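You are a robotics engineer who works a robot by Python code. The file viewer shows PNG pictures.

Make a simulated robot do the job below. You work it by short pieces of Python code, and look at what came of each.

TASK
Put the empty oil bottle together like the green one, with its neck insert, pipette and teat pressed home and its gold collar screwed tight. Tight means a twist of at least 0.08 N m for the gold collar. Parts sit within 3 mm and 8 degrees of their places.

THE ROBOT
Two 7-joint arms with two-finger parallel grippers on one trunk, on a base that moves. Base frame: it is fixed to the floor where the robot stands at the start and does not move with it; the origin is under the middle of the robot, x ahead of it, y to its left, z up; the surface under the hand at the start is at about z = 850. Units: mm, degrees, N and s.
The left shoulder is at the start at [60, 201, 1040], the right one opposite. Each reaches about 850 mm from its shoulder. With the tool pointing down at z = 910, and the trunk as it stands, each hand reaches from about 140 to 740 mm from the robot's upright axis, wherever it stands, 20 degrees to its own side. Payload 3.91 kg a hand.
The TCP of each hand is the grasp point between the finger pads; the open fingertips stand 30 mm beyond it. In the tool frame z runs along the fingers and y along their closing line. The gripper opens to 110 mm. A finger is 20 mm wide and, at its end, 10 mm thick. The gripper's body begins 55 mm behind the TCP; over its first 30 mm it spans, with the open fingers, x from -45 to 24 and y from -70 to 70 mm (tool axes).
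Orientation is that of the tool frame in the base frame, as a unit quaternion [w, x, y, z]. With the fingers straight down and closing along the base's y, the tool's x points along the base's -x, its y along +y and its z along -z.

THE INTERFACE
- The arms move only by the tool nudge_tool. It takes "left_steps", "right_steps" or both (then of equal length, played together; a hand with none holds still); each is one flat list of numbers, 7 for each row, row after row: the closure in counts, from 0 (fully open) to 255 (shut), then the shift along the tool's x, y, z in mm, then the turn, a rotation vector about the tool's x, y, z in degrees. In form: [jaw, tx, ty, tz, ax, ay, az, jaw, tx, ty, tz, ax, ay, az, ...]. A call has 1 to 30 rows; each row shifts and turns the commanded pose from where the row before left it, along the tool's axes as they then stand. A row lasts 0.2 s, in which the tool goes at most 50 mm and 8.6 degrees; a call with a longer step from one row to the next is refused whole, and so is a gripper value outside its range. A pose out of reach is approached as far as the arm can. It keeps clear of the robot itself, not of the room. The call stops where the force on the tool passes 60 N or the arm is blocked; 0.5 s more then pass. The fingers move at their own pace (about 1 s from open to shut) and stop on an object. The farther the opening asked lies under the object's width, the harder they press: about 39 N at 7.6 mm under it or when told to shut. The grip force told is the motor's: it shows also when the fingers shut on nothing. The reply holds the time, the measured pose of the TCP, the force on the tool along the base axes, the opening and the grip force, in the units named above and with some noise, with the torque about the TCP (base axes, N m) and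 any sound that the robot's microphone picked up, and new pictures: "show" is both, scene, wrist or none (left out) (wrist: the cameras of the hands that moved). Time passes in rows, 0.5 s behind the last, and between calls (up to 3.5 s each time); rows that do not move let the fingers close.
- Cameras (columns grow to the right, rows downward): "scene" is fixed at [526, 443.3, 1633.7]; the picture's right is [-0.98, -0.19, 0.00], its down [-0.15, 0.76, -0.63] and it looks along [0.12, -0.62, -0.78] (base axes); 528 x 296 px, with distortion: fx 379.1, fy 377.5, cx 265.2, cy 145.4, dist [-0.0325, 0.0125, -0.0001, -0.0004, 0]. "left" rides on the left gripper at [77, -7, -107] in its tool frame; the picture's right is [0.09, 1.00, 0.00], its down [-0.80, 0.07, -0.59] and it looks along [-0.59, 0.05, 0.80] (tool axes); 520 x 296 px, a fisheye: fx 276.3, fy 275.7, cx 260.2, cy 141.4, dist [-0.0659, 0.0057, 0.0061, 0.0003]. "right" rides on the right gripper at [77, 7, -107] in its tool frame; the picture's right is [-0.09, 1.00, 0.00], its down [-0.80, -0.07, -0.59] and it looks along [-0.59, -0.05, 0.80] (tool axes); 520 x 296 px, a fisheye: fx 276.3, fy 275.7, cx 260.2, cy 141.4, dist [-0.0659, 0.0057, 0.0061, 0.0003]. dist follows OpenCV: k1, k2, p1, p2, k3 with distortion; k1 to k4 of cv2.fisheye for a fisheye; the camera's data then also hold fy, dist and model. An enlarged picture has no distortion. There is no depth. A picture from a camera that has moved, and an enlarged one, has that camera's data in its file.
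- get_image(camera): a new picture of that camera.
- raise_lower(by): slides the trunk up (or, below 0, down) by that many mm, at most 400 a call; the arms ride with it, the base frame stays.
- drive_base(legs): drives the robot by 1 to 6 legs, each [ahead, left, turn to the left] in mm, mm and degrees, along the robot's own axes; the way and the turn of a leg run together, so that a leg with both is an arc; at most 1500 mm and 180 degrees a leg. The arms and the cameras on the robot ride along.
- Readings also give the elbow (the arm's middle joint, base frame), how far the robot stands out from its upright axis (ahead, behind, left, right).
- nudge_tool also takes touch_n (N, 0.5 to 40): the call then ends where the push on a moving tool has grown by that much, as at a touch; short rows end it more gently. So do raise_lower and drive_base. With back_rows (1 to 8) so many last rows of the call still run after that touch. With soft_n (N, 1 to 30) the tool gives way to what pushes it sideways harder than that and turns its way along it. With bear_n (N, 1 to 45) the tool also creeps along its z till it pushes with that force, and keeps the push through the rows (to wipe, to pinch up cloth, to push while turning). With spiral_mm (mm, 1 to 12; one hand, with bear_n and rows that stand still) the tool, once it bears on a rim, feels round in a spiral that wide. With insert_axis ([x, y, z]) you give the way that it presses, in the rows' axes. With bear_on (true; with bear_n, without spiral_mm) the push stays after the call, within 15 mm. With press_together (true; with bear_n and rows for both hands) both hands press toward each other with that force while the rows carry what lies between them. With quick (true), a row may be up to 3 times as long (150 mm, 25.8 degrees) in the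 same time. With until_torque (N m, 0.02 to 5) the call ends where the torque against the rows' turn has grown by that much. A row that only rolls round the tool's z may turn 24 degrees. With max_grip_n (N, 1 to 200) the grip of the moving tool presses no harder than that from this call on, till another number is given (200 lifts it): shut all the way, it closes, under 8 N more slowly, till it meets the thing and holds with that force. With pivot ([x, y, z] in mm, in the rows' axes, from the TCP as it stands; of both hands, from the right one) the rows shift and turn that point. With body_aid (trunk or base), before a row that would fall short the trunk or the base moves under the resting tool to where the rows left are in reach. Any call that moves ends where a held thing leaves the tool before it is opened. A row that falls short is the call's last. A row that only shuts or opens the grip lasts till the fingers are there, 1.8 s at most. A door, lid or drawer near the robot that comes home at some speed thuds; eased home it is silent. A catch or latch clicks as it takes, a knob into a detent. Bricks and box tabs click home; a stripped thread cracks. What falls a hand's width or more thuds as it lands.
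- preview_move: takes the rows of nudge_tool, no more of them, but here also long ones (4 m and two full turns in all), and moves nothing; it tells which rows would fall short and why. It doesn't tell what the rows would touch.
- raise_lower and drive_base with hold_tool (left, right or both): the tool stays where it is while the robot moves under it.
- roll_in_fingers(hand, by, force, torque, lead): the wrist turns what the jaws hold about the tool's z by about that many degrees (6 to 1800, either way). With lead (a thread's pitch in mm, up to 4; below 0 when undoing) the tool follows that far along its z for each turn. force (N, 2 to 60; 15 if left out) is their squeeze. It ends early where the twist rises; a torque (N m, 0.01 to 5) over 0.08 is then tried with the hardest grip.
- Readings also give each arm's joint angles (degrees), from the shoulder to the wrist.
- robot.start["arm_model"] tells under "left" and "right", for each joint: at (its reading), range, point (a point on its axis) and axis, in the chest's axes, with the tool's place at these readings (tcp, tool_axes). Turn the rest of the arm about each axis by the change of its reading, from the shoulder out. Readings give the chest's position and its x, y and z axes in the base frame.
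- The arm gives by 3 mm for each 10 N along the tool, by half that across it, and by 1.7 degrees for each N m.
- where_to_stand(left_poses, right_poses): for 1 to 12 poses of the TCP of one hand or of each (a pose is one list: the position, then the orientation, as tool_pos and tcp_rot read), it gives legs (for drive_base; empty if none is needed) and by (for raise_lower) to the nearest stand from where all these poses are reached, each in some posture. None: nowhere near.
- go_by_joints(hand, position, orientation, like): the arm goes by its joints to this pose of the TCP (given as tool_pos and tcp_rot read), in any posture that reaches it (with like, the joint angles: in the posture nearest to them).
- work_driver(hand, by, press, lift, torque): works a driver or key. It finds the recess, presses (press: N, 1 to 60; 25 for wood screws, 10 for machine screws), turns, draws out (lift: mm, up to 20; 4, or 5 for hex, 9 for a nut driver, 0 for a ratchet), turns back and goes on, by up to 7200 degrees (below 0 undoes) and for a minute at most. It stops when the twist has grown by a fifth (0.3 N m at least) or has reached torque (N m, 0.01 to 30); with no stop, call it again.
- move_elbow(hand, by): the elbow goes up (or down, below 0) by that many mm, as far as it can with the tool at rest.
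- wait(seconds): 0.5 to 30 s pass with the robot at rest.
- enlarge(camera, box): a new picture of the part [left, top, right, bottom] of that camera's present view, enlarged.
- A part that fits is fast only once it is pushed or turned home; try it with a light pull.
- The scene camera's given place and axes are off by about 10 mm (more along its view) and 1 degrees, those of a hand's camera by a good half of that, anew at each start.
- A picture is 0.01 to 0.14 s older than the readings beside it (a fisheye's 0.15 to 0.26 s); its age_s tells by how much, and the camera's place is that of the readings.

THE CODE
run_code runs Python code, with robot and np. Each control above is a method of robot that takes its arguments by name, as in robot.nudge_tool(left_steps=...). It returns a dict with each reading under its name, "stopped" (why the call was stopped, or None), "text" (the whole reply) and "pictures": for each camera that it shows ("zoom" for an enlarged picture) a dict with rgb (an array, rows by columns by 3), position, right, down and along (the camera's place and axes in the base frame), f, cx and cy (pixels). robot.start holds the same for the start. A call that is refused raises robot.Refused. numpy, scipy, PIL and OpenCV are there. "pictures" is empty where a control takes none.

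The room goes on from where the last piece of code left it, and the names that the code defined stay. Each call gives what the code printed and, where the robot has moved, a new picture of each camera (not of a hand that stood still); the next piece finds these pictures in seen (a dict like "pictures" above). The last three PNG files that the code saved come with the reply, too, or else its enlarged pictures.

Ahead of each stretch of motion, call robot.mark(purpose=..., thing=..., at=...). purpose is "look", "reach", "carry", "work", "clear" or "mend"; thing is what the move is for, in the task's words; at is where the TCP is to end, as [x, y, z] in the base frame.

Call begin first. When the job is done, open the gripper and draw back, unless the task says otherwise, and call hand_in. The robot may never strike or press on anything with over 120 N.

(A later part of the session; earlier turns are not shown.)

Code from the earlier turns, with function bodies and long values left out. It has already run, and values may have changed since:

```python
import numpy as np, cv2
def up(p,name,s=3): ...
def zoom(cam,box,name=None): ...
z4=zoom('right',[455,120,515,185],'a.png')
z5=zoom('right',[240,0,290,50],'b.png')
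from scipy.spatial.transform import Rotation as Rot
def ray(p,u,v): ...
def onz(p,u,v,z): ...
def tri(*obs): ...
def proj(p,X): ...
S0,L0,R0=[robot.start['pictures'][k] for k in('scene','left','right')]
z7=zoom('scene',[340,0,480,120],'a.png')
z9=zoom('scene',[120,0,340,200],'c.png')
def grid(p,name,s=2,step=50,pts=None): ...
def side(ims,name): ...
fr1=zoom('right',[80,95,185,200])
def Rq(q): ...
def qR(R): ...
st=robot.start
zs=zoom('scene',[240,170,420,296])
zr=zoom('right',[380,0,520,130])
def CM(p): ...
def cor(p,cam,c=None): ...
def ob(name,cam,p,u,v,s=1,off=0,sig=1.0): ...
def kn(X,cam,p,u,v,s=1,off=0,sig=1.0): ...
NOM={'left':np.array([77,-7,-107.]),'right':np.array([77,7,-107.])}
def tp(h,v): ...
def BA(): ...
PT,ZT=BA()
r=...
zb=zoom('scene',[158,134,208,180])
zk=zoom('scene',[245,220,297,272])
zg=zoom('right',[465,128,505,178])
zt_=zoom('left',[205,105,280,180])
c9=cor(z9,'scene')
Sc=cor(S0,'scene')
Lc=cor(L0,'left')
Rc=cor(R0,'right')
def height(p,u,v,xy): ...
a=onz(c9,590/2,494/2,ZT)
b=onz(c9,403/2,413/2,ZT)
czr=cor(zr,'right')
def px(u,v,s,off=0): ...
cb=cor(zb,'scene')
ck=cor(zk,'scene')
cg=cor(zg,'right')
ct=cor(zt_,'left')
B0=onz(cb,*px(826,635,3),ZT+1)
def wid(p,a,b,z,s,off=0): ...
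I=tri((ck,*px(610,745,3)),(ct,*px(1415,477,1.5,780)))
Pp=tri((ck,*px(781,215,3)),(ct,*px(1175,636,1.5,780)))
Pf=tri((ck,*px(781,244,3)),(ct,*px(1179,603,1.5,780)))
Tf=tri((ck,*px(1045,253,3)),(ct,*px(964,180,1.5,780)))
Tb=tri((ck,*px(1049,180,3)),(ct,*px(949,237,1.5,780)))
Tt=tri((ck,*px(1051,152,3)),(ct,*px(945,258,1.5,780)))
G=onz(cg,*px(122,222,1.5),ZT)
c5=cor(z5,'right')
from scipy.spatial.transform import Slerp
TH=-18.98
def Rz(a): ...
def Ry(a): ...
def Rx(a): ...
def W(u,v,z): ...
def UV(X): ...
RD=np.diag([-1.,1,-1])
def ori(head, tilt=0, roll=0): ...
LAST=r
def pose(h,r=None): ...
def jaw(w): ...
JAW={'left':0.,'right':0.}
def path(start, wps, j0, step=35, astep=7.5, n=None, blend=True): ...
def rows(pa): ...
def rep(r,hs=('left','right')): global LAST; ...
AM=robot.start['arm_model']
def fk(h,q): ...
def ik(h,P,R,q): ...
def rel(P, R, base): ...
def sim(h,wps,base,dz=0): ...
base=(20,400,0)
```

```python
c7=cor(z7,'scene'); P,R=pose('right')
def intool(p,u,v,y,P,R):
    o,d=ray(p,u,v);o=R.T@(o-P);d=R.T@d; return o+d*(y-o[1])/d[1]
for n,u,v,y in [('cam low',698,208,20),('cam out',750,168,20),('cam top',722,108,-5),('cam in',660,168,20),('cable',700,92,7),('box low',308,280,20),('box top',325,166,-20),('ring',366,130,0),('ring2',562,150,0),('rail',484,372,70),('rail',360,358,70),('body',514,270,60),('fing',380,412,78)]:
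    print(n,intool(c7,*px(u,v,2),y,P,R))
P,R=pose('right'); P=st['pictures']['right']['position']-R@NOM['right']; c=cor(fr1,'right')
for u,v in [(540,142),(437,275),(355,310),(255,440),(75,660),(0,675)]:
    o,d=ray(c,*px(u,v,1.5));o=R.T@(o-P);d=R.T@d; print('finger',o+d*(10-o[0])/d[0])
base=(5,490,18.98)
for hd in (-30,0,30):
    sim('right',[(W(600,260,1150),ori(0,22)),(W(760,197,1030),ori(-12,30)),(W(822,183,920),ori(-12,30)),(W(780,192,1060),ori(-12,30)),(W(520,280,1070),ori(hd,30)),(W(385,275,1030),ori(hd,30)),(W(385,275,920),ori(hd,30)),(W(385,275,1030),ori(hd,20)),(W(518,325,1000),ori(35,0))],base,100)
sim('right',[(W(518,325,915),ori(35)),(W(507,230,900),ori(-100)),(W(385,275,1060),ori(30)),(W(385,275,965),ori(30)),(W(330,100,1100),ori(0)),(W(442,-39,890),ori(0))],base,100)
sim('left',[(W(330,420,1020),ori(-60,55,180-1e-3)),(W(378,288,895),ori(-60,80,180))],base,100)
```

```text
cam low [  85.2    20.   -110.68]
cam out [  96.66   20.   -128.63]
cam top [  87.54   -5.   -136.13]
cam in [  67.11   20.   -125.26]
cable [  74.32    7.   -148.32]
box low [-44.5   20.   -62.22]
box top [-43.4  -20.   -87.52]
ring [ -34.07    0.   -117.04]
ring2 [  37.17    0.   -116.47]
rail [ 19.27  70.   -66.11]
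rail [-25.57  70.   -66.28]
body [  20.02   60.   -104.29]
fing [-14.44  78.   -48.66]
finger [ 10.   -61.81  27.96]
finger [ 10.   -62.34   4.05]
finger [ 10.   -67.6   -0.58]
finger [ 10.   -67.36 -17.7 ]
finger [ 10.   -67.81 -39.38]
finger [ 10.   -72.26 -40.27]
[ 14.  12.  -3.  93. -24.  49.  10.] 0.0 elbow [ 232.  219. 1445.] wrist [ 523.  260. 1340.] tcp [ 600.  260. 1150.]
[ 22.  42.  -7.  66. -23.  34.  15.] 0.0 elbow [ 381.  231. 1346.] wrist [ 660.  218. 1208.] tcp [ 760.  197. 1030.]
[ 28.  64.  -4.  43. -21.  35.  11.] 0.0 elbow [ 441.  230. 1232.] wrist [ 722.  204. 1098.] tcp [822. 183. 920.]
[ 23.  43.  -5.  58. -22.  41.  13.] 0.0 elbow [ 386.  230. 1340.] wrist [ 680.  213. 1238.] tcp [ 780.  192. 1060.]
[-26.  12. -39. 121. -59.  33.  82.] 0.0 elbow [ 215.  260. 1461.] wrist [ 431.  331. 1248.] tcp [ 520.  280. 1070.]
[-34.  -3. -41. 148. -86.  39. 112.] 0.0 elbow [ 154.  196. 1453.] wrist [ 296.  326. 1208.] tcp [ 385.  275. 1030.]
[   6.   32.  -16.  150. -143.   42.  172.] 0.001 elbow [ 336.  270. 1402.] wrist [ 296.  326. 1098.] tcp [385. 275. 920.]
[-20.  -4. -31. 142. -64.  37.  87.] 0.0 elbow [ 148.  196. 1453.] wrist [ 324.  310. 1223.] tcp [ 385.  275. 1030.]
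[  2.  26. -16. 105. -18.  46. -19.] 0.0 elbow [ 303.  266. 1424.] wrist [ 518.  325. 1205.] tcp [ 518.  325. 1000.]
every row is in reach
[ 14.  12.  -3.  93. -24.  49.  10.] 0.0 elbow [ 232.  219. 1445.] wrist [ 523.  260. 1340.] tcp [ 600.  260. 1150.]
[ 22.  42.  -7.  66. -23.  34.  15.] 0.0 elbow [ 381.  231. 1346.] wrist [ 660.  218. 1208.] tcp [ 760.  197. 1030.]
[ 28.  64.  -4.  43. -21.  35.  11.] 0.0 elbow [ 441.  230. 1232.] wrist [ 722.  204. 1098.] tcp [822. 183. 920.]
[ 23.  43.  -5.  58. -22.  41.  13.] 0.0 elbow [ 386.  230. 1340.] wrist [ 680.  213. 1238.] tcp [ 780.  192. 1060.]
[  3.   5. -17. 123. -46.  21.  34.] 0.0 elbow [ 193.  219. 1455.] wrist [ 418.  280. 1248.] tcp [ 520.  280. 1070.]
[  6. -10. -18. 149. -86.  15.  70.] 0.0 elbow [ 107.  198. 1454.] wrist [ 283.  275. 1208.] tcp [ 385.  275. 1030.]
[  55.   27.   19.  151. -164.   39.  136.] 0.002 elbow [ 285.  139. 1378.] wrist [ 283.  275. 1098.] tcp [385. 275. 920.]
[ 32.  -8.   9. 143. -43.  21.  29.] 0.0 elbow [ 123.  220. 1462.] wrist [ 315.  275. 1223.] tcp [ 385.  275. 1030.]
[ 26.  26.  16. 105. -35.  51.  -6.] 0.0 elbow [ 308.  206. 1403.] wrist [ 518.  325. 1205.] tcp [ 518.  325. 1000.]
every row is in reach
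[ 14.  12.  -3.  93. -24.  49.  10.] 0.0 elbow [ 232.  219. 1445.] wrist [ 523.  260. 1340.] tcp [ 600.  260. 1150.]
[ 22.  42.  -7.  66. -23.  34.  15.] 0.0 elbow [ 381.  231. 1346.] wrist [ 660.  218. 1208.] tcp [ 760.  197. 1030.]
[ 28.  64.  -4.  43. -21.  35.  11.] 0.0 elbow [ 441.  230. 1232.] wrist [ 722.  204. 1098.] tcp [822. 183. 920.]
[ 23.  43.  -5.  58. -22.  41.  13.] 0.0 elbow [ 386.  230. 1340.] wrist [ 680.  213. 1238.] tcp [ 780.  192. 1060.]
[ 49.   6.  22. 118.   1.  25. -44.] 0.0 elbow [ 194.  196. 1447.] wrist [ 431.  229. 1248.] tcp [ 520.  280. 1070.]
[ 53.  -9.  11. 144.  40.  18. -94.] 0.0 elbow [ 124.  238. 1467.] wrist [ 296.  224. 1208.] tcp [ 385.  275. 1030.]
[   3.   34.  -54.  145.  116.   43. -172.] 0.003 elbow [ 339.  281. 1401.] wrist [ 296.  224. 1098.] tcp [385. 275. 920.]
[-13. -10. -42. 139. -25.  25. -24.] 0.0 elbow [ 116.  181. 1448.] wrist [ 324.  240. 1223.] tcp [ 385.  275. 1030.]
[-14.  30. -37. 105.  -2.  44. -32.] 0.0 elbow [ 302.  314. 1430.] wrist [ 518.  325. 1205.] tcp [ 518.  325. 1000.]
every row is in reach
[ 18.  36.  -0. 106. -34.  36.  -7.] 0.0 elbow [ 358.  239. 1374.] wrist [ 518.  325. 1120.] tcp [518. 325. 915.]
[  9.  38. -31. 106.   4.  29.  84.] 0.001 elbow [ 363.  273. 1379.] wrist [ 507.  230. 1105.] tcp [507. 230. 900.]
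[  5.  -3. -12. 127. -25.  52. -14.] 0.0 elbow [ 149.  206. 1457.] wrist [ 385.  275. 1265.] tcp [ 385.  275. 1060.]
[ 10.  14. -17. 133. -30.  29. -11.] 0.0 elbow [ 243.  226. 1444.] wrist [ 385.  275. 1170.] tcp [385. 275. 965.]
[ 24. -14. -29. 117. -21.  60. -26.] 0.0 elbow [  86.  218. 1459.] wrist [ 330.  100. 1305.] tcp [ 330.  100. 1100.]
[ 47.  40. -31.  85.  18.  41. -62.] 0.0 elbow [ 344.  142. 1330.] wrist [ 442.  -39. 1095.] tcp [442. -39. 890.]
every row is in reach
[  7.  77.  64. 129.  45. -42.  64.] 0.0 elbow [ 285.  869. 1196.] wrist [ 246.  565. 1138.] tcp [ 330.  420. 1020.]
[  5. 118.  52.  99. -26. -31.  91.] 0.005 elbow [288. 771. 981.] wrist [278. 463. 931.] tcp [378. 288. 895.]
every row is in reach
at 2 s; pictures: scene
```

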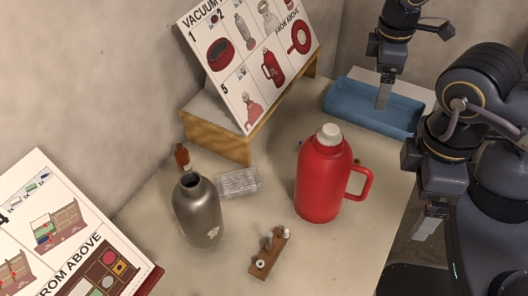

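```python
sim('right',[(W(600,260,1150),ori(0,22)),(W(760,197,1030),ori(-12,30)),(W(822,183,920),ori(-12,30)),(W(780,192,1060),ori(-12,30)),(W(620,270,1070),ori(0,30))],(5,490,18.98),60)
for base in [(-110,430,18.98),(-90,420,5)]:
  for dz in (60,0):
    print('=====',base,dz)
    sim('right',[(W(500,250,1070),ori(15,30)),(W(385,275,1030),ori(30,30)),(W(385,275,920),ori(30,30)),(W(385,275,1030),ori(30,20)),(W(518,325,1000),ori(35,0)),(W(518,325,915),ori(35)),(W(507,230,900),ori(-100)),(W(385,275,1060),ori(30)),(W(385,275,965),ori(30)),(W(330,100,1100),ori(0)),(W(442,-39,890),ori(0))],base,dz)
    sim('left',[(W(310,450,1080),ori(-60,45,180-1e-3)),(W(340,355,940),ori(-60,80,180)),(W(378,288,895),ori(-60,80,180))],base,dz)
```

```text
[ 13.  10.  -2.  88. -23.  56.   9.] 0.0 elbow [ 222.  218. 1408.] wrist [ 523.  260. 1340.] tcp [ 600.  260. 1150.]
[ 21.  39.  -7.  64. -22.  39.  14.] 0.0 elbow [ 369.  231. 1320.] wrist [ 660.  218. 1208.] tcp [ 760.  197. 1030.]
[ 27.  60.  -4.  43. -20.  38.  10.] 0.0 elbow [ 434.  231. 1215.] wrist [ 722.  204. 1098.] tcp [822. 183. 920.]
[ 22.  41.  -5.  55. -21.  47.  11.] 0.0 elbow [ 377.  232. 1311.] wrist [ 680.  213. 1238.] tcp [ 780.  192. 1060.]
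[ 12.  15.  -6. 100. -29.  31.  16.] 0.0 elbow [ 249.  224. 1400.] wrist [ 518.  270. 1248.] tcp [ 620.  270. 1070.]
every row is in reach
===== (-110, 430, 18.98) 60
[ 16.  15.   1. 100. -21.  31.  -2.] 0.0 elbow [ 135.  159. 1398.] wrist [ 401.  224. 1248.] tcp [ 500.  250. 1070.]
[ 24.   4.   7. 124. -10.  20. -26.] 0.0 elbow [  74.  149. 1413.] wrist [ 296.  224. 1208.] tcp [ 385.  275. 1030.]
[ 26.  22.   1. 128. -14.  -3. -27.] 0.0 elbow [ 174.  146. 1374.] wrist [ 296.  224. 1098.] tcp [385. 275. 920.]
[  7.   7.  -8. 118. -17.  33. -16.] 0.0 elbow [  90.  160. 1413.] wrist [ 324.  240. 1223.] tcp [ 385.  275. 1030.]
[  3.  40.  -6.  74. -18.  65. -16.] 0.0 elbow [ 251.  235. 1339.] wrist [ 518.  325. 1205.] tcp [ 518.  325. 1000.]
[  6.  47.  -7.  77. -19.  54. -16.] 0.0 elbow [ 281.  242. 1305.] wrist [ 518.  325. 1120.] tcp [518. 325. 915.]
[ -2.  49. -38.  81.  12.  49.  88.] 0.001 elbow [ 277.  278. 1310.] wrist [ 507.  230. 1105.] tcp [507. 230. 900.]
[ -6.  14. -15. 103. -18.  62. -11.] 0.0 elbow [ 124.  187. 1411.] wrist [ 385.  275. 1265.] tcp [ 385.  275. 1060.]
[ -1.  24. -16. 109. -19.  45. -12.] 0.0 elbow [ 176.  206. 1391.] wrist [ 385.  275. 1170.] tcp [385. 275. 965.]
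[  7.  -1. -27. 102. -19.  69. -10.] 0.0 elbow [  43.  148. 1417.] wrist [ 330.  100. 1305.] tcp [ 330.  100. 1100.]
[ 37.  42. -27.  73.   8.  52. -40.] 0.0 elbow [ 254.  117. 1289.] wrist [ 442.  -39. 1095.] tcp [442. -39. 890.]
every row is in reach
[-35.  31.  -1. 108.  39.  26. 100.] 0.0 elbow [  13.  694. 1406.] wrist [ 238.  576. 1225.] tcp [ 310.  450. 1080.]
[ 24. 106.  65. 106.  25. -16.  42.] 0.001 elbow [134. 824. 967.] wrist [239. 530. 976.] tcp [340. 355. 940.]
[ 13. 116.  67.  89.  22. -12.  40.] 0.0 elbow [158. 751. 937.] wrist [277. 463. 931.] tcp [378. 288. 895.]
every row is in reach
===== (-110, 430, 18.98) 0
[ 14.  11.   1.  95. -19.  42.  -3.] 0.0 elbow [ 112.  159. 1346.] wrist [ 401.  224. 1248.] tcp [ 500.  250. 1070.]
[ 16.  -3.   3. 119.  -9.  33. -23.] 0.0 elbow [  33.  149. 1358.] wrist [ 296.  224. 1208.] tcp [ 385.  275. 1030.]
[ 21.  11.   0. 127.  -7.   9. -31.] 0.0 elbow [ 117.  151. 1342.] wrist [ 296.  224. 1098.] tcp [385. 275. 920.]
[  6.   1.  -4. 113. -16.  45. -15.] 0.0 elbow [  57.  151. 1357.] wrist [ 324.  240. 1223.] tcp [ 385.  275. 1030.]
[  3.  36.  -3.  69. -19.  74. -16.] 0.0 elbow [ 235.  227. 1293.] wrist [ 518.  325. 1205.] tcp [ 518.  325. 1000.]
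[  6.  42.  -4.  75. -20.  62. -15.] 0.0 elbow [ 260.  231. 1269.] wrist [ 518.  325. 1120.] tcp [518. 325. 915.]
[ -3.  42. -35.  80.   5.  56.  93.] 0.001 elbow [ 251.  259. 1280.] wrist [ 507.  230. 1105.] tcp [507. 230. 900.]
[ -6.  10. -11.  96. -19.  73. -11.] 0.001 elbow [ 103.  176. 1354.] wrist [ 385.  275. 1265.] tcp [ 385.  275. 1060.]
[ -2.  17. -13. 106. -19.  56. -11.] 0.0 elbow [ 141.  190. 1345.] wrist [ 385.  275. 1170.] tcp [385. 275. 965.]
[  6.  -4. -23.  94. -20.  80.  -8.] 0.0 elbow [  26.  144. 1357.] wrist [ 330.  100. 1305.] tcp [ 330.  100. 1100.]
[ 34.  36. -29.  72.   6.  58. -39.] 0.0 elbow [ 234.  127. 1258.] wrist [ 442.  -39. 1095.] tcp [442. -39. 890.]
every row is in reach
[-40.  25.  -5. 103.  31.  35. 113.] 0.0 elbow [ -19.  692. 1359.] wrist [ 238.  576. 1225.] tcp [ 310.  450. 1080.]
[ 20.  98.  69. 109.  31. -19.  46.] 0.0 elbow [151. 829. 957.] wrist [239. 530. 976.] tcp [340. 355. 940.]
[ 10. 108.  69.  93.  26. -16.  44.] 0.0 elbow [177. 758. 921.] wrist [277. 463. 931.] tcp [378. 288. 895.]
every row is in reach
===== (-90, 420, 5) 60
[  4.  25.   8.  95. -32.  34.  10.] 0.0 elbow [ 139.  123. 1385.] wrist [ 401.  224. 1248.] tcp [ 500.  250. 1070.]
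[ 10.  14.  14. 120. -29.  22.  -3.] 0.0 elbow [  82.  106. 1402.] wrist [ 296.  224. 1208.] tcp [ 385.  275. 1030.]
[ -5.  32. -12. 124. -44.  -3.  11.] 0.0 elbow [ 171.  155. 1375.] wrist [ 296.  224. 1098.] tcp [385. 275. 920.]
[ 11.  18.  18. 113. -32.  36.   1.] 0.0 elbow [ 101.  106. 1395.] wrist [ 324.  240. 1223.] tcp [ 385.  275. 1030.]
[ -1.  52.  16.  65. -34.  73.  -6.] 0.0 elbow [ 258.  179. 1298.] wrist [ 518.  325. 1205.] tcp [ 518.  325. 1000.]
[  2.  58.  14.  68. -37.  63.  -4.] 0.0 elbow [ 281.  182. 1264.] wrist [ 518.  325. 1120.] tcp [518. 325. 915.]
[ -4.  53. -14.  74. -11.  52. 107.] 0.001 elbow [ 262.  199. 1296.] wrist [ 507.  230. 1105.] tcp [507. 230. 900.]
[  2.  25.  16.  97. -29.  67.   1.] 0.001 elbow [ 138.  128. 1387.] wrist [ 385.  275. 1265.] tcp [ 385.  275. 1060.]
[  4.  33.  12. 103. -34.  52.   5.] 0.0 elbow [ 183.  133. 1361.] wrist [ 385.  275. 1170.] tcp [385. 275. 965.]
[ 18.   7.   6. 100. -22.  70.  -0.] 0.0 elbow [  36.  102. 1411.] wrist [ 330.  100. 1305.] tcp [ 330.  100. 1100.]
[ 34.  45.   1.  73. -22.  54. -17.] 0.0 elbow [ 202.   35. 1280.] wrist [ 442.  -39. 1095.] tcp [442. -39. 890.]
every row is in reach
[-27.  16.  -6. 122.  42.  22.  97.] 0.0 elbow [  30.  704. 1419.] wrist [ 238.  576. 1225.] tcp [ 310.  450. 1080.]
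[ -2.  64.  13. 120. 133.  55. -21.] 0.001 elbow [ 253.  691. 1242.] wrist [239. 530. 976.] tcp [340. 355. 940.]
[ -9.  77.  14. 104. 136.  52. -21.] 0.0 elbow [ 279.  636. 1190.] wrist [277. 463. 931.] tcp [378. 288. 895.]
every row is in reach
===== (-90, 420, 5) 0
[  3.  21.  10.  90. -28.  44.   6.] 0.0 elbow [ 119.  123. 1334.] wrist [ 401.  224. 1248.] tcp [ 500.  250. 1070.]
[  8.   8.  16. 115. -20.  33.  -9.] 0.0 elbow [  45.  108. 1352.] wrist [ 296.  224. 1208.] tcp [ 385.  275. 1030.]
[  4.  21.   4. 123. -35.  11.   2.] 0.0 elbow [ 120.  119. 1332.] wrist [ 296.  224. 1098.] tcp [385. 275. 920.]
[  6.  12.  16. 108. -24.  46.  -4.] 0.0 elbow [  69.  111. 1348.] wrist [ 324.  240. 1223.] tcp [ 385.  275. 1030.]
[ -4.  48.  14.  60. -30.  80.  -8.] 0.0 elbow [ 243.  187. 1259.] wrist [ 518.  325. 1205.] tcp [ 518.  325. 1000.]
[ -2.  53.  13.  66. -32.  69.  -6.] 0.0 elbow [ 263.  186. 1234.] wrist [ 518.  325. 1120.] tcp [518. 325. 915.]
[ -8.  48. -16.  73.  -9.  59. 106.] 0.001 elbow [ 240.  200. 1264.] wrist [ 507.  230. 1105.] tcp [507. 230. 900.]
[ -4.  21.  12.  90. -24.  76.  -2.] 0.001 elbow [ 116.  135. 1339.] wrist [ 385.  275. 1265.] tcp [ 385.  275. 1060.]
[ -1.  27.  10. 100. -28.  61.   0.] 0.0 elbow [ 150.  138. 1323.] wrist [ 385.  275. 1170.] tcp [385. 275. 965.]
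[ 11.   4.   2.  92. -20.  81.  -1.] 0.0 elbow [  22.  108. 1355.] wrist [ 330.  100. 1305.] tcp [ 330.  100. 1100.]
[ 29.  39.  -5.  72. -16.  60. -20.] 0.0 elbow [ 189.   55. 1252.] wrist [ 442.  -39. 1095.] tcp [442. -39. 890.]
every row is in reach
[-34.  10.  -9. 116.  26.  31. 117.] 0.0 elbow [  -6.  713. 1363.] wrist [ 238.  576. 1225.] tcp [ 310.  450. 1080.]
[ -3.  54.  17. 124. 136.  49. -18.] 0.0 elbow [ 219.  706. 1233.] wrist [239. 530. 976.] tcp [340. 355. 940.]
[-10.  67.  17. 109. 140.  48. -20.] 0.0 elbow [ 260.  648. 1181.] wrist [277. 463. 931.] tcp [378. 288. 895.]
every row is in reach
at 2 s; pictures: scene
```

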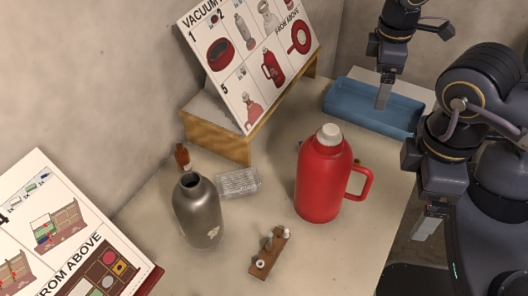

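```python
def move(h,wps,step=35,astep=7.5,hold=0,n=None,quiet=False,**kw):
    pa=path(pose(h),wps,JAW[h],step,astep,n); rw=rows(pa)+[int(round(pa[-1][2])),0,0,0,0,0,0]*hold
    r=robot.nudge_tool(**{h+'_steps':rw},**kw); JAW[h]=pa[-1][2]; rep(r,(h,))
    P,R=pose(h); print('  uv',UV(P),'err',P-wps[-1][0],'ang',np.degrees(Rot.from_matrix(R@wps[-1][1].T).as_rotvec()))
    return r
def mark(p,t,X): robot.mark(purpose=p,thing=t,at=[float(x) for x in X])
mark('reach','empty oil bottle',W(815,185,953))
r=move('right',[(W(470,-130,1215),ori(5,15),jaw(56))],step=30,astep=6)
if not r['stopped']:
    b=W(5,490,0); r=robot.drive_base(legs=[[float(b[0]-1.2),float(b[1]+.5),0]]); rep(r)
    print(UV(pose('right')[0]),UV(list(r['robot x, y, heading'][:2])+[0]))
```

```text
stopped: None
  clock: 3.4
  right_tool_pos: [401.4, -275.0, 1210.6]
  right_tcp_rot: [0.128, 0.12, 0.984, -0.016]
  right_wrist_force: [0.1, 0.4, 0.1]
  right_torque: [0.01, 0.02, 0.0]
  right_grip_width: 55.8
  right_grasp_force: 0.0
  right_joint angles: [-3.9, -2.5, 9.3, 86.6, -25.5, 86.2, 24.0]
  right_elbow: [43.9, -321.2, 1356.2]
  right joints allow a turn about the tool's z of: [140.0, -190.0]
  robot x, y, heading: [1.2, -0.5, -0.1]
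  uv [ 469.02 -129.5  1210.6 ] err [-0.77  0.79 -4.4 ] ang [-0.    0.18  0.07]
stopped: None
  clock: 6.5
  left_tool_pos: [527.8, 583.7, 1178.4]
  left_tcp_rot: [-0.001, -0.001, 1.0, 0.0]
  left_wrist_force: [0.1, -0.4, 0.4]
  left_torque: [0.01, 0.0, -0.01]
  left_grip_width: 109.8
  left_grasp_force: 0.2
  left_joint angles: [-34.5, 9.0, -0.4, 88.9, -16.4, 93.6, 34.7]
  left_elbow: [270.9, 763.1, 1363.2]
  right_tool_pos: [568.4, 198.6, 1212.0]
  right_tcp_rot: [0.129, 0.119, 0.984, -0.015]
  right_wrist_force: [0.2, 0.1, -1.0]
  right_torque: [0.01, 0.01, -0.01]
  right_grip_width: 55.8
  right_grasp_force: 0.1
  right_joint angles: [-3.9, -2.6, 9.3, 86.7, -25.5, 86.3, 24.0]
  right_elbow: [216.1, 154.7, 1358.6]
  robot x, y, heading: [165.2, 475.1, 0.2]
[ 472.91  372.67 1212.  ] [  1.7 503.    0. ]
at 6 s; pictures: scene, right, left
```

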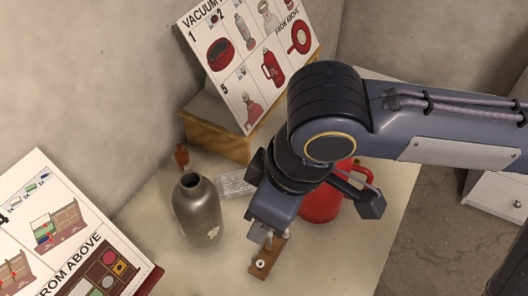

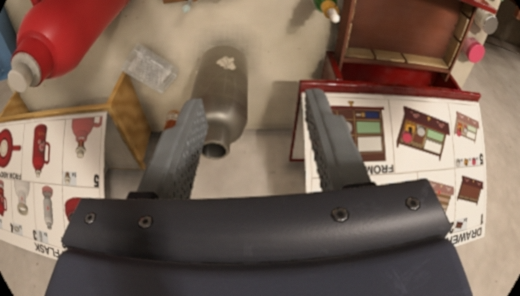

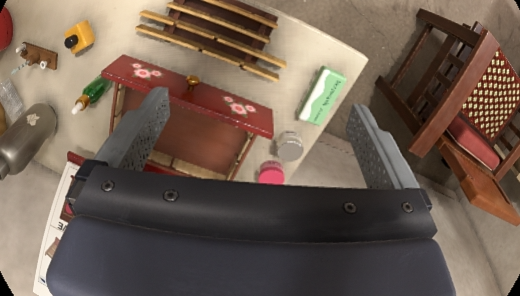

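```python
R1=seen['right'];L1=seen['left']
CT={h:Rq(st[h+'_tcp_rot']).T@CM(st['pictures'][h]) for h in('left','right')}
def campose(h,p):
    R=CM(p)@CT[h].T; return np.array(p['position'])-R@NOM[h],R
for h,p in(('left',L1),('right',R1)):
    P,R=pose(h);P2,R2=campose(h,p);print(h,P2-P,R.T@(P2-P),np.degrees(Rot.from_matrix(R2@R.T).as_rotvec()))
zr3=zoom('right',[0,0,260,200]);up(R1,'a.png',3);up(L1,'b.png',3)
zl3=zoom('left',[0,15,80,85]);up(zl3,'c.png',2)
```

```text
left [ 1.51 -0.19 -1.08] [-1.51 -0.2   1.08] [0.03 0.02 0.15]
right [ 0.81  0.73 -0.93] [-0.36  0.9   1.06] [ 0.05 -0.15  0.2 ]
at 6 s; pictures: a.png, b.png, c.png
```

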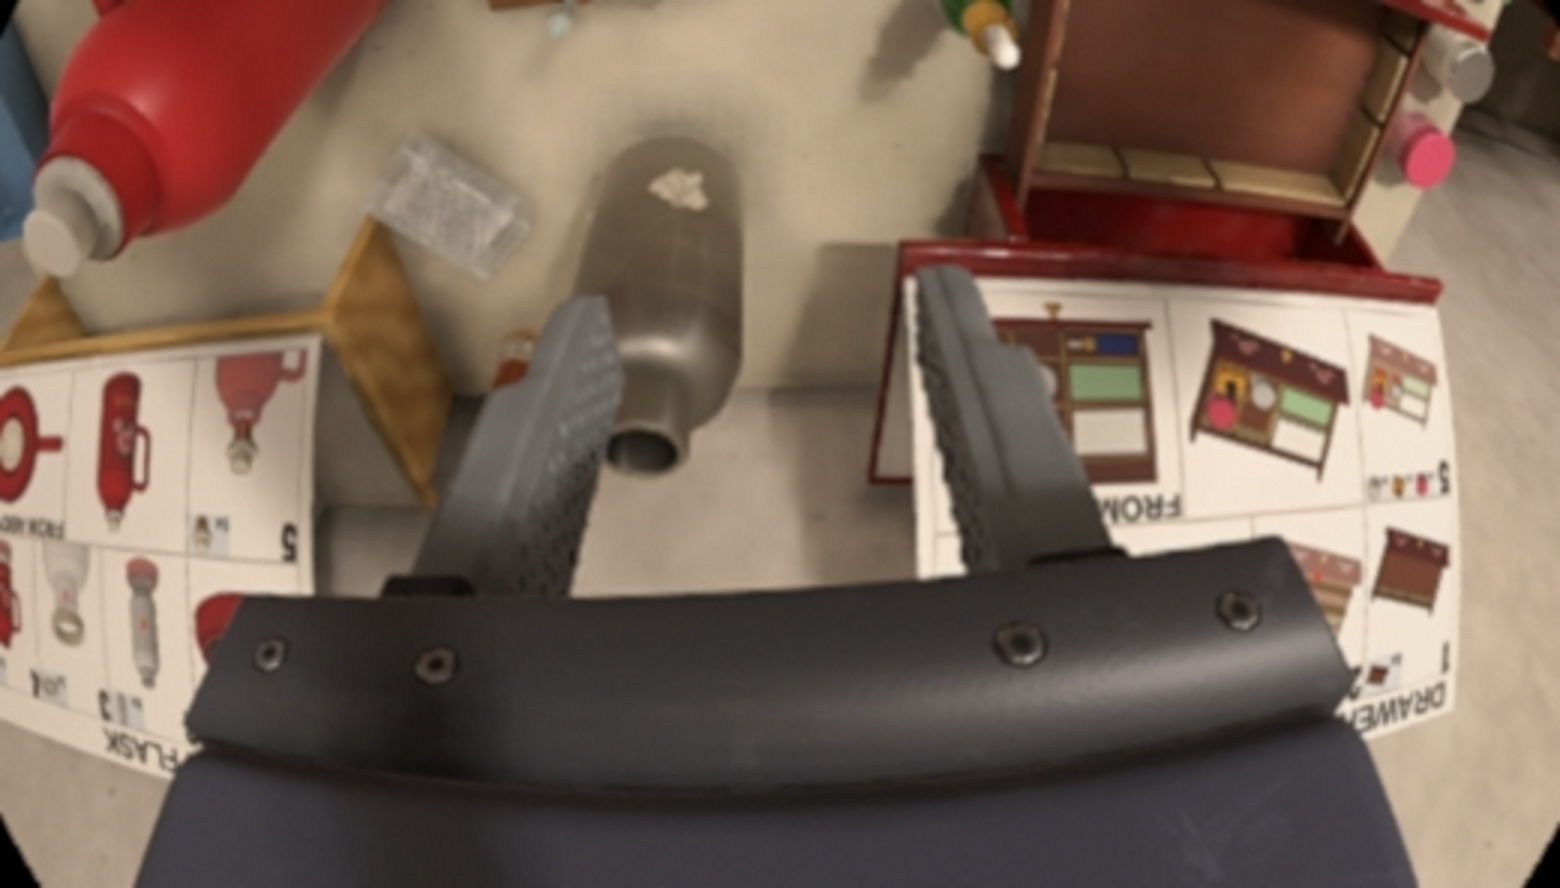

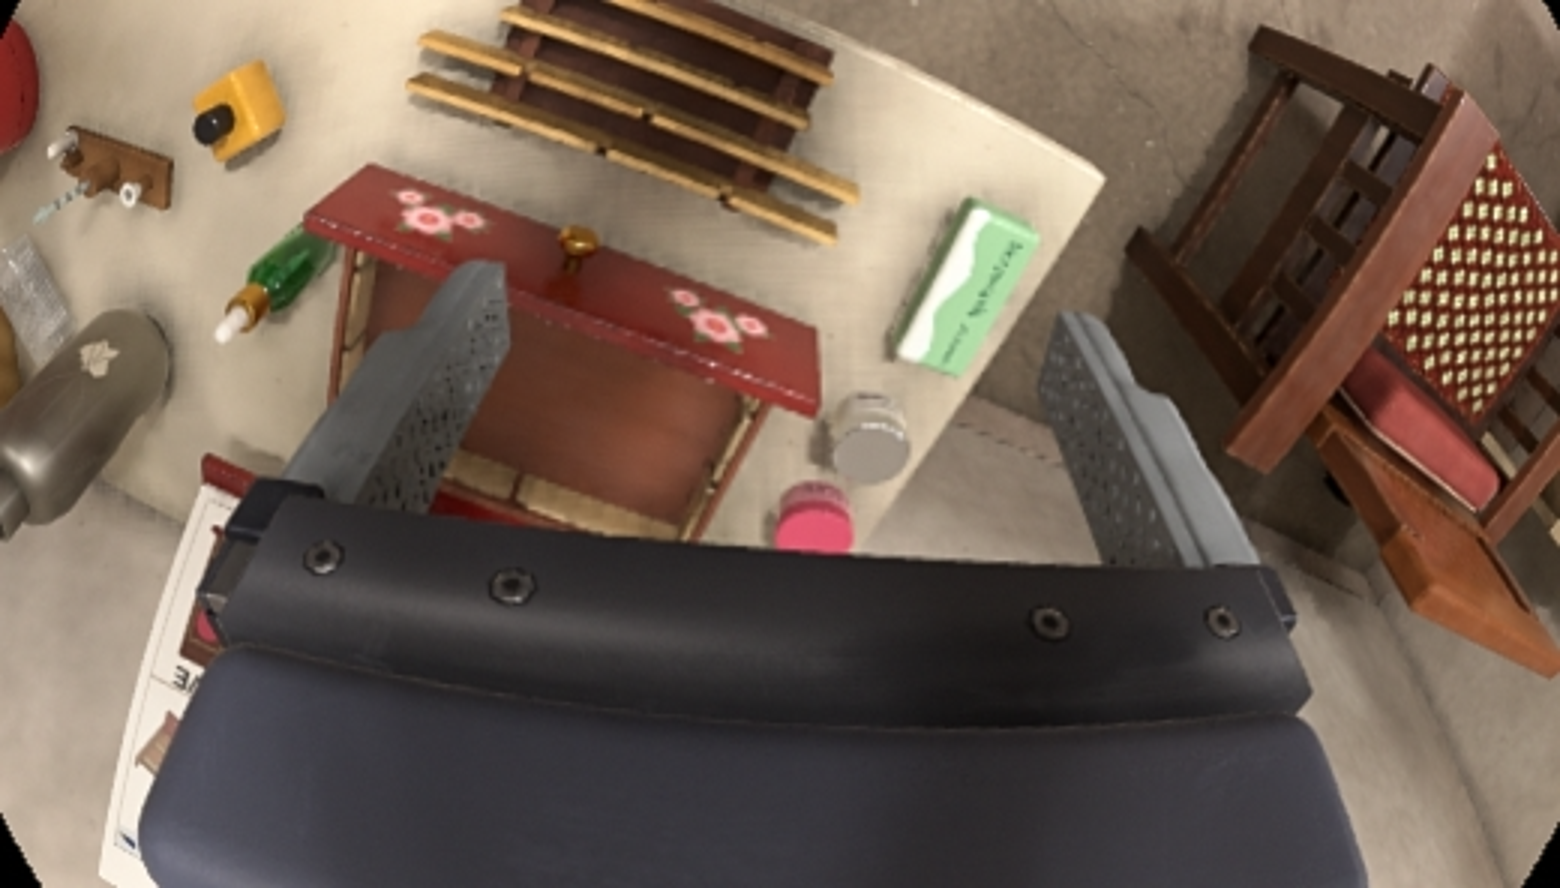

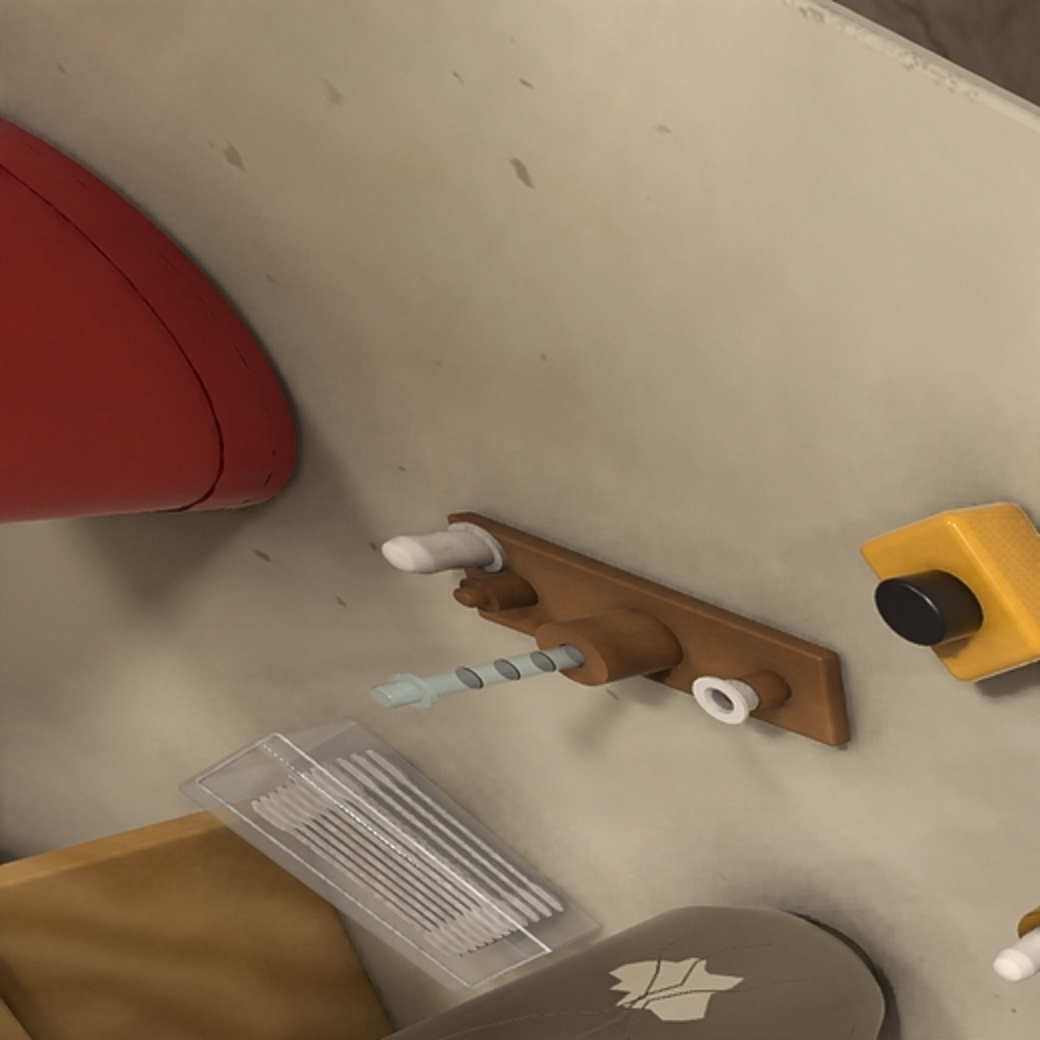

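```python
c=cor(zl3,'left')
for n,u,v in [('T1',522,172),('T2',232,155),('T5',526,83),('T6',262,556),('T8',543,357),('insert',720,699),('pipfl',420,691),('piphold',572,657)]:
    print(n,onz(c,*px(u,v,2),PT[n][2])-PT[n])
R1c=cor(R1,'right');L1c=cor(L1,'left')
print('pip',onz(R1c,*px(557,27,3),950)-Pp[0])
def t2(n,*o):
    X,e=tri(*o);print(n,UV(X),e);return X
t2('steel top',(R1c,*px(643,453,3)),(Sc,*px(570,540,3)))
t2('flask top',(R1c,*px(50,243,3)),(Sc,*px(992,388,3)))
t2('stand corner',(R1c,*px(330,320,3)),(c9,*px(585,412,2)))
t2('stand back',(R1c,*px(432,505,3)),(c9,*px(374,332,2)))
t2('card low',(R1c,*px(322,337,3)),(c9,*px(578,403,2)))
t2('card 5',(R1c,*px(288,542,3)),(c9,*px(512,263,2)))
t2('green top',(R1c,*px(1008,60,3)),(L1c,*px(222,335,3)))
print('wall',[UV(onz(R1c,*px(u,v,3),ZT)) for u,v in[(470,396),(800,388)]])
print('dividers',[UV(onz(L1c,*px(u,v,3),875)) for u,v in[(408,88),(422,40),(505,15),(858,200)]])
print('perfume',[UV(onz(L1c,*px(u,v,3),890)) for u,v in[(193,102),(225,165),(255,135),(230,80)]])
t2('div corner',(L1c,*px(408,88,3)),(Lc,*px(1158,393,3)))
```

```text
T1 [2.13 3.   0.  ]
T2 [2.07 3.53 0.  ]
T5 [2.13 2.93 0.  ]
T6 [  9.54 -42.19   0.  ]
T8 [2.15 3.32 0.  ]
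insert [0.76 4.04 0.  ]
pipfl [1.31 6.76 0.  ]
piphold [2.56 2.06 0.  ]
pip [-1.73  2.95 -0.43]
steel top [ 667.85  317.95 1073.6 ] [2.0, 2.0]
flask top [ 486.38  107.33 1108.59] [0.82, 0.82]
stand corner [675.64 107.42 966.75] [5.36, 5.36]
stand back [886.22 108.56 959.9 ] [1.83, 1.83]
card low [683.46 102.58 971.84] [2.88, 2.88]
card 5 [ 749.11   81.93 1077.32] [2.1, 2.1]
green top [525.73 481.96 968.65] [0.24, 0.24]
wall [array([881.31, 122.45, 851.12]), array([880.73, 403.06, 851.12])]
dividers [array([393.05, 534.19, 875.  ]), array([363.94, 534.3 , 875.  ]), array([337.1, 576.5, 875. ]), array([362.55, 787.99, 875.  ])]
perfume [array([434.42, 387.9 , 890.  ]), array([468.76, 422.34, 890.  ]), array([442.96, 443.32, 890.  ]), array([413.62, 416.4 , 890.  ])]
div corner [392.32 530.65 864.31] [4.42, 4.42]
at 6 s; pictures: none, as the robot has not moved
```

```python
RB=ori(-10,30)
Bn=np.array([841.4,-96.8,934])
GB=Bn-25*RB[:,2]
mark('reach','empty oil bottle',GB)
r=move('right',[(W(630,245,1160),ori(-5,25),jaw(50)),(GB-65*RB[:,2],RB,jaw(46))],step=36,astep=6)
print('elbow',UV(r['right_elbow']))
p=robot.get_image(camera='right')['pictures']['right']
def zat(cam,X,half,name=None,s=2):
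    p=robot.get_image(camera=cam)['pictures'][cam]; u,v=proj(cor(p,cam),X); H,Wd=p['rgb'].shape[:2]
    u=np.clip(u,half,Wd-half);v=np.clip(v,half,H-half)
    z=zoom(cam,[round(u-half),round(v-half),round(u+half),round(v+half)])
    if name: up(z,name,s)
    return z
zb2=zat('right',[841.4,-96.8,900],55,'a.png')
```

```text
stopped: None
  clock: 9.8
  right_tool_pos: [800.3, -71.9, 1011.0]
  right_tcp_rot: [0.251, 0.241, 0.935, -0.064]
  right_wrist_force: [-0.3, -0.2, -0.4]
  right_torque: [0.01, 0.02, 0.01]
  right_grip_width: 46.4
  right_grasp_force: 0.1
  right_joint angles: [22.5, 40.2, -5.9, 53.0, -17.2, 48.1, 5.6]
  right_elbow: [431.2, 102.3, 1253.3]
  right joints allow a turn about the tool's z of: [190.0, -190.0]
  robot x, y, heading: [165.1, 475.0, 0.2]
  uv [ 780.17  192.3  1011.  ] err [-1.73  3.1  -0.94] ang [ 0.05 -0.07  0.09]
elbow [ 374.48  236.98 1253.3 ]
at 10 s; pictures: scene, right, a.png
```

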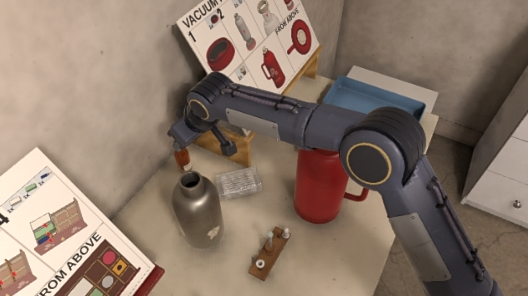

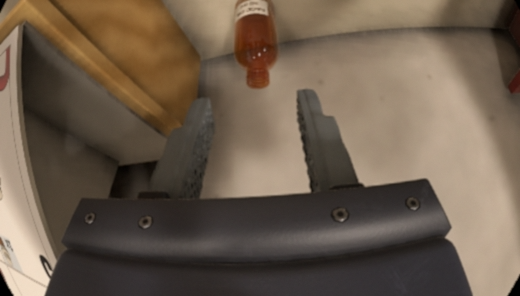

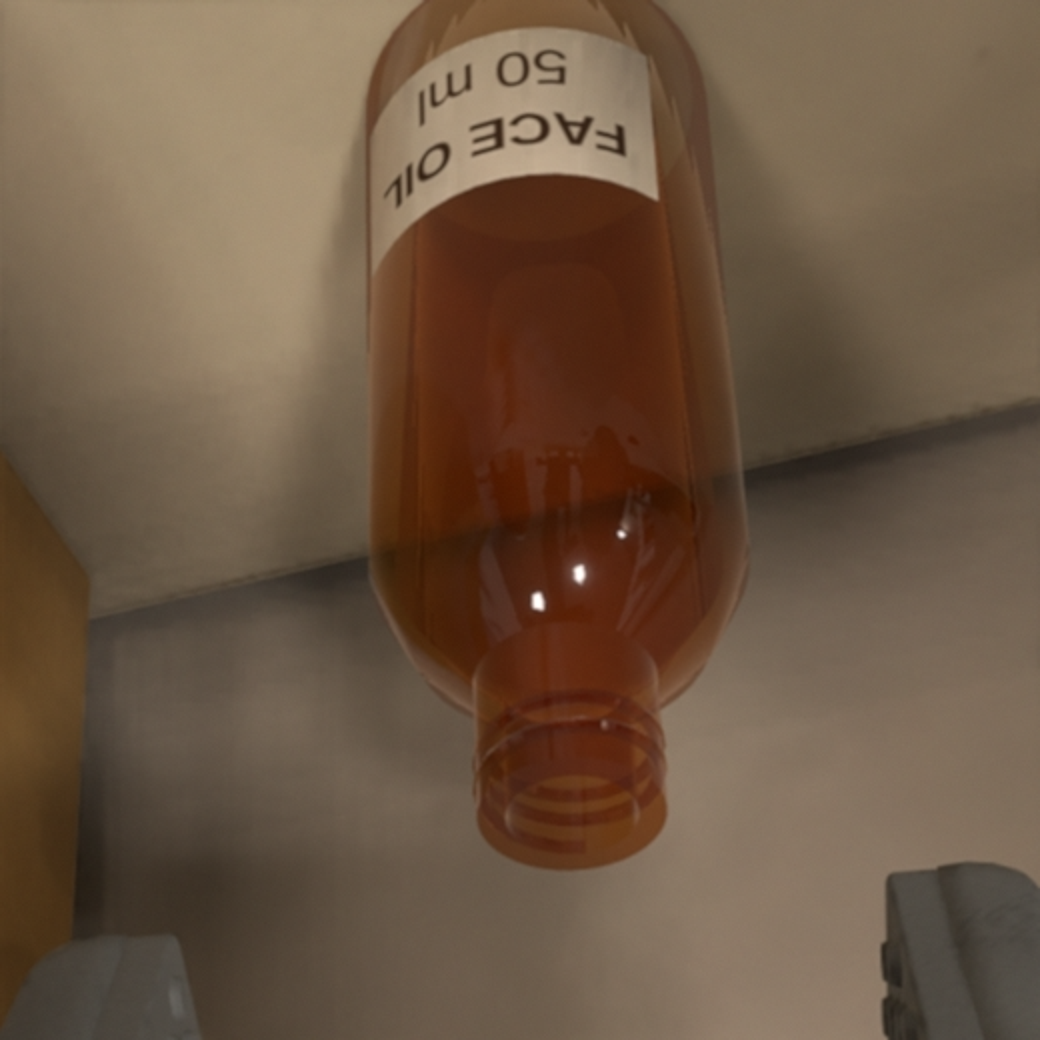

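```python
c=cor(zb2,'right')
M=t2('mouth',(c,*px(572,813,2)),(cb,*px(716,222,3)));print(M)
t2('label',(c,*px(657,200,2)),(cb,*px(801,622,3)));t2('label',(c,*px(648,56,2)),(cb,*px(825,712,3)))
b=onz(c,*px(537,105,2),ZT);print('base',b,height(c,*px(572,813,2),b),height(c,*px(565,680,2),b),height(c,*px(560,565,2),b))
P,R=pose('right');P2,R2=campose('right',zb2);print(R.T@(P2-P),np.degrees(Rot.from_matrix(R2@R.T).as_rotvec()))
print('mouth in tool',R2.T@(M-P2),'axis934',R2.T@(M-[0,0,5]-P2), wid(c,(477,815),(667,810),M[2],2))
# where the tool axis runs in the picture, against the fingertips
print([ (proj(c,P2+R2@np.array(v))+.5)*2 for v in([10,-23.2,30],[10,23.2,30],[0,0,90])])
```

```text
mouth [822.62 185.66 945.21] [0.26, 0.26]
[838.28 -91.98 945.21]
label [811.13 199.89 887.16] [0.63, 0.63]
label [811.32 200.12 867.64] [0.76, 0.76]
base [842.22 -93.82 851.12] [842.03 -94.13 941.89] [842.04 -94.11 927.02] [842.1  -94.01 913.44]
[ 1.6  -0.2   1.53] [-0.05 -0.18 -0.11]
mouth in tool [-5.62  0.92 76.94] axis934 [-3.1   0.91 81.26] 16.688538765405863
[array([185.42, 926.47]), array([879.07, 868.11]), array([555.66, 699.11])]
at 10 s; pictures: none, as the robot has not moved
```

```python
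GB=np.array([840.3,-93,937])-25*RB[:,2]+(P-P2)
mark('reach','empty oil bottle',GB)
r=move('right',[(GB-12*RB[:,2],RB,jaw(40)),(GB,RB,jaw(40))],step=14)
if not r['stopped'] and np.linalg.norm(r['right_wrist_force'])<3:
    print('elbow',UV(r['right_elbow']))
    z=zat('right',[840.3,-93,925],70,'a.png')
    P,R=pose('right');P2,R2=campose('right',z);print(P2-P)
```

```text
stopped: None
  clock: 11.2
  right_tool_pos: [833.2, -87.3, 959.9]
  right_tcp_rot: [0.248, 0.242, 0.936, -0.063]
  right_wrist_force: [0.2, 0.9, 0.4]
  right_torque: [0.02, 0.01, 0.0]
  right_grip_width: 39.6
  right_grasp_force: 0.1
  right_joint angles: [25.0, 50.6, -5.1, 42.1, -16.0, 48.4, 3.9]
  right_elbow: [463.9, 94.4, 1205.4]
  right joints allow a turn about the tool's z of: [180.0, -190.0]
  robot x, y, heading: [165.1, 475.0, 0.2]
  uv [816.29 188.43 959.9 ] err [ 3.2  -0.23 -0.88] ang [0.28 0.25 0.02]
elbow [ 407.98  240.15 1205.4 ]
[-2.48  0.43  0.58]
at 11 s; pictures: scene, right, a.png
```

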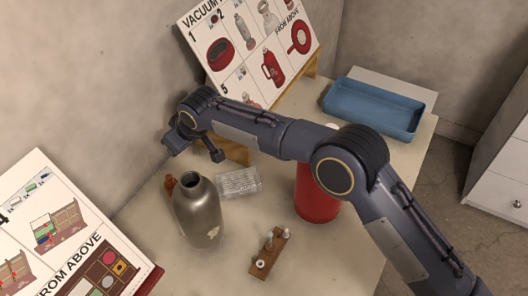

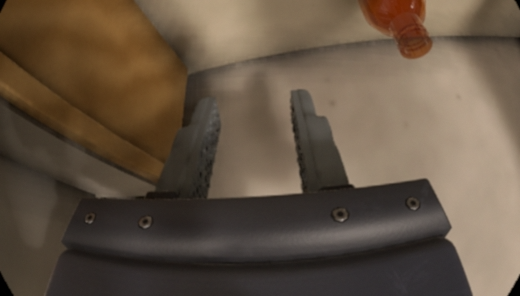

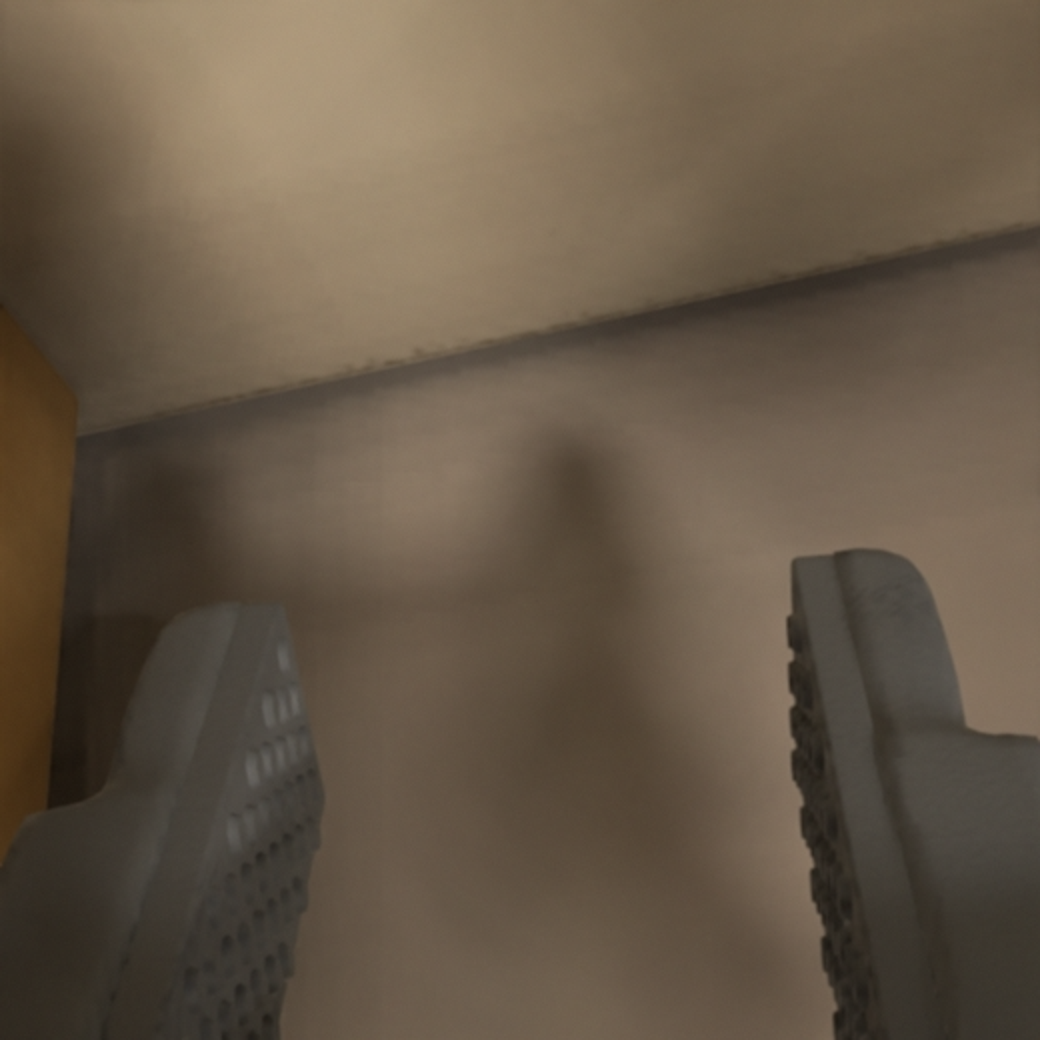

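```python
zb3=zoom('right',[350,0,445,70]); up(zb3,'a.png',2)
zb4=zoom('scene',[150,160,205,210]); up(zb4,'b.png',3)
S2=robot.get_image(camera='scene')['pictures']['scene']; up(S2,'c.png',3)
print(r['text'])
```

```text
clock: 11.2
left_tool_pos: [530.5, 583.9, 1177.6]
left_tcp_rot: [-0.001, -0.001, 1.0, 0.001]
left_wrist_force: [-0.1, 0.1, 0.4]
left_torque: [0.0, -0.03, -0.01]
left_grip_width: 109.8
left_grasp_force: 0.1
left_joint angles: [-34.6, 8.9, -0.4, 89.0, -16.5, 93.6, 34.8]
left_elbow: [272.4, 763.8, 1361.5]
right_tool_pos: [833.2, -87.3, 959.9]
right_tcp_rot: [0.248, 0.242, 0.936, -0.063]
right_wrist_force: [0.2, 0.9, 0.4]
right_torque: [0.02, 0.01, 0.0]
right_grip_width: 39.6
right_grasp_force: 0.1
right_joint angles: [25.0, 50.6, -5.1, 42.1, -16.0, 48.4, 3.9]
right_elbow: [463.9, 94.4, 1205.4]
right joints allow a turn about the tool's z of: [180.0, -190.0]
trunk travel left (down, up): [-484.0, 106.0]
robot x, y, heading: [165.1, 475.0, 0.2]
stands out: [697.0, 287.0, 362.0, 609.0]
chest position: [170.4, 472.6, 1039.5]
chest axes: [[1.0, 0.003, -0.0021], [-0.003, 1.0, 0.0009], [0.0021, -0.0009, 1.0]]
at 11 s; pictures: a.png, b.png, c.png
```

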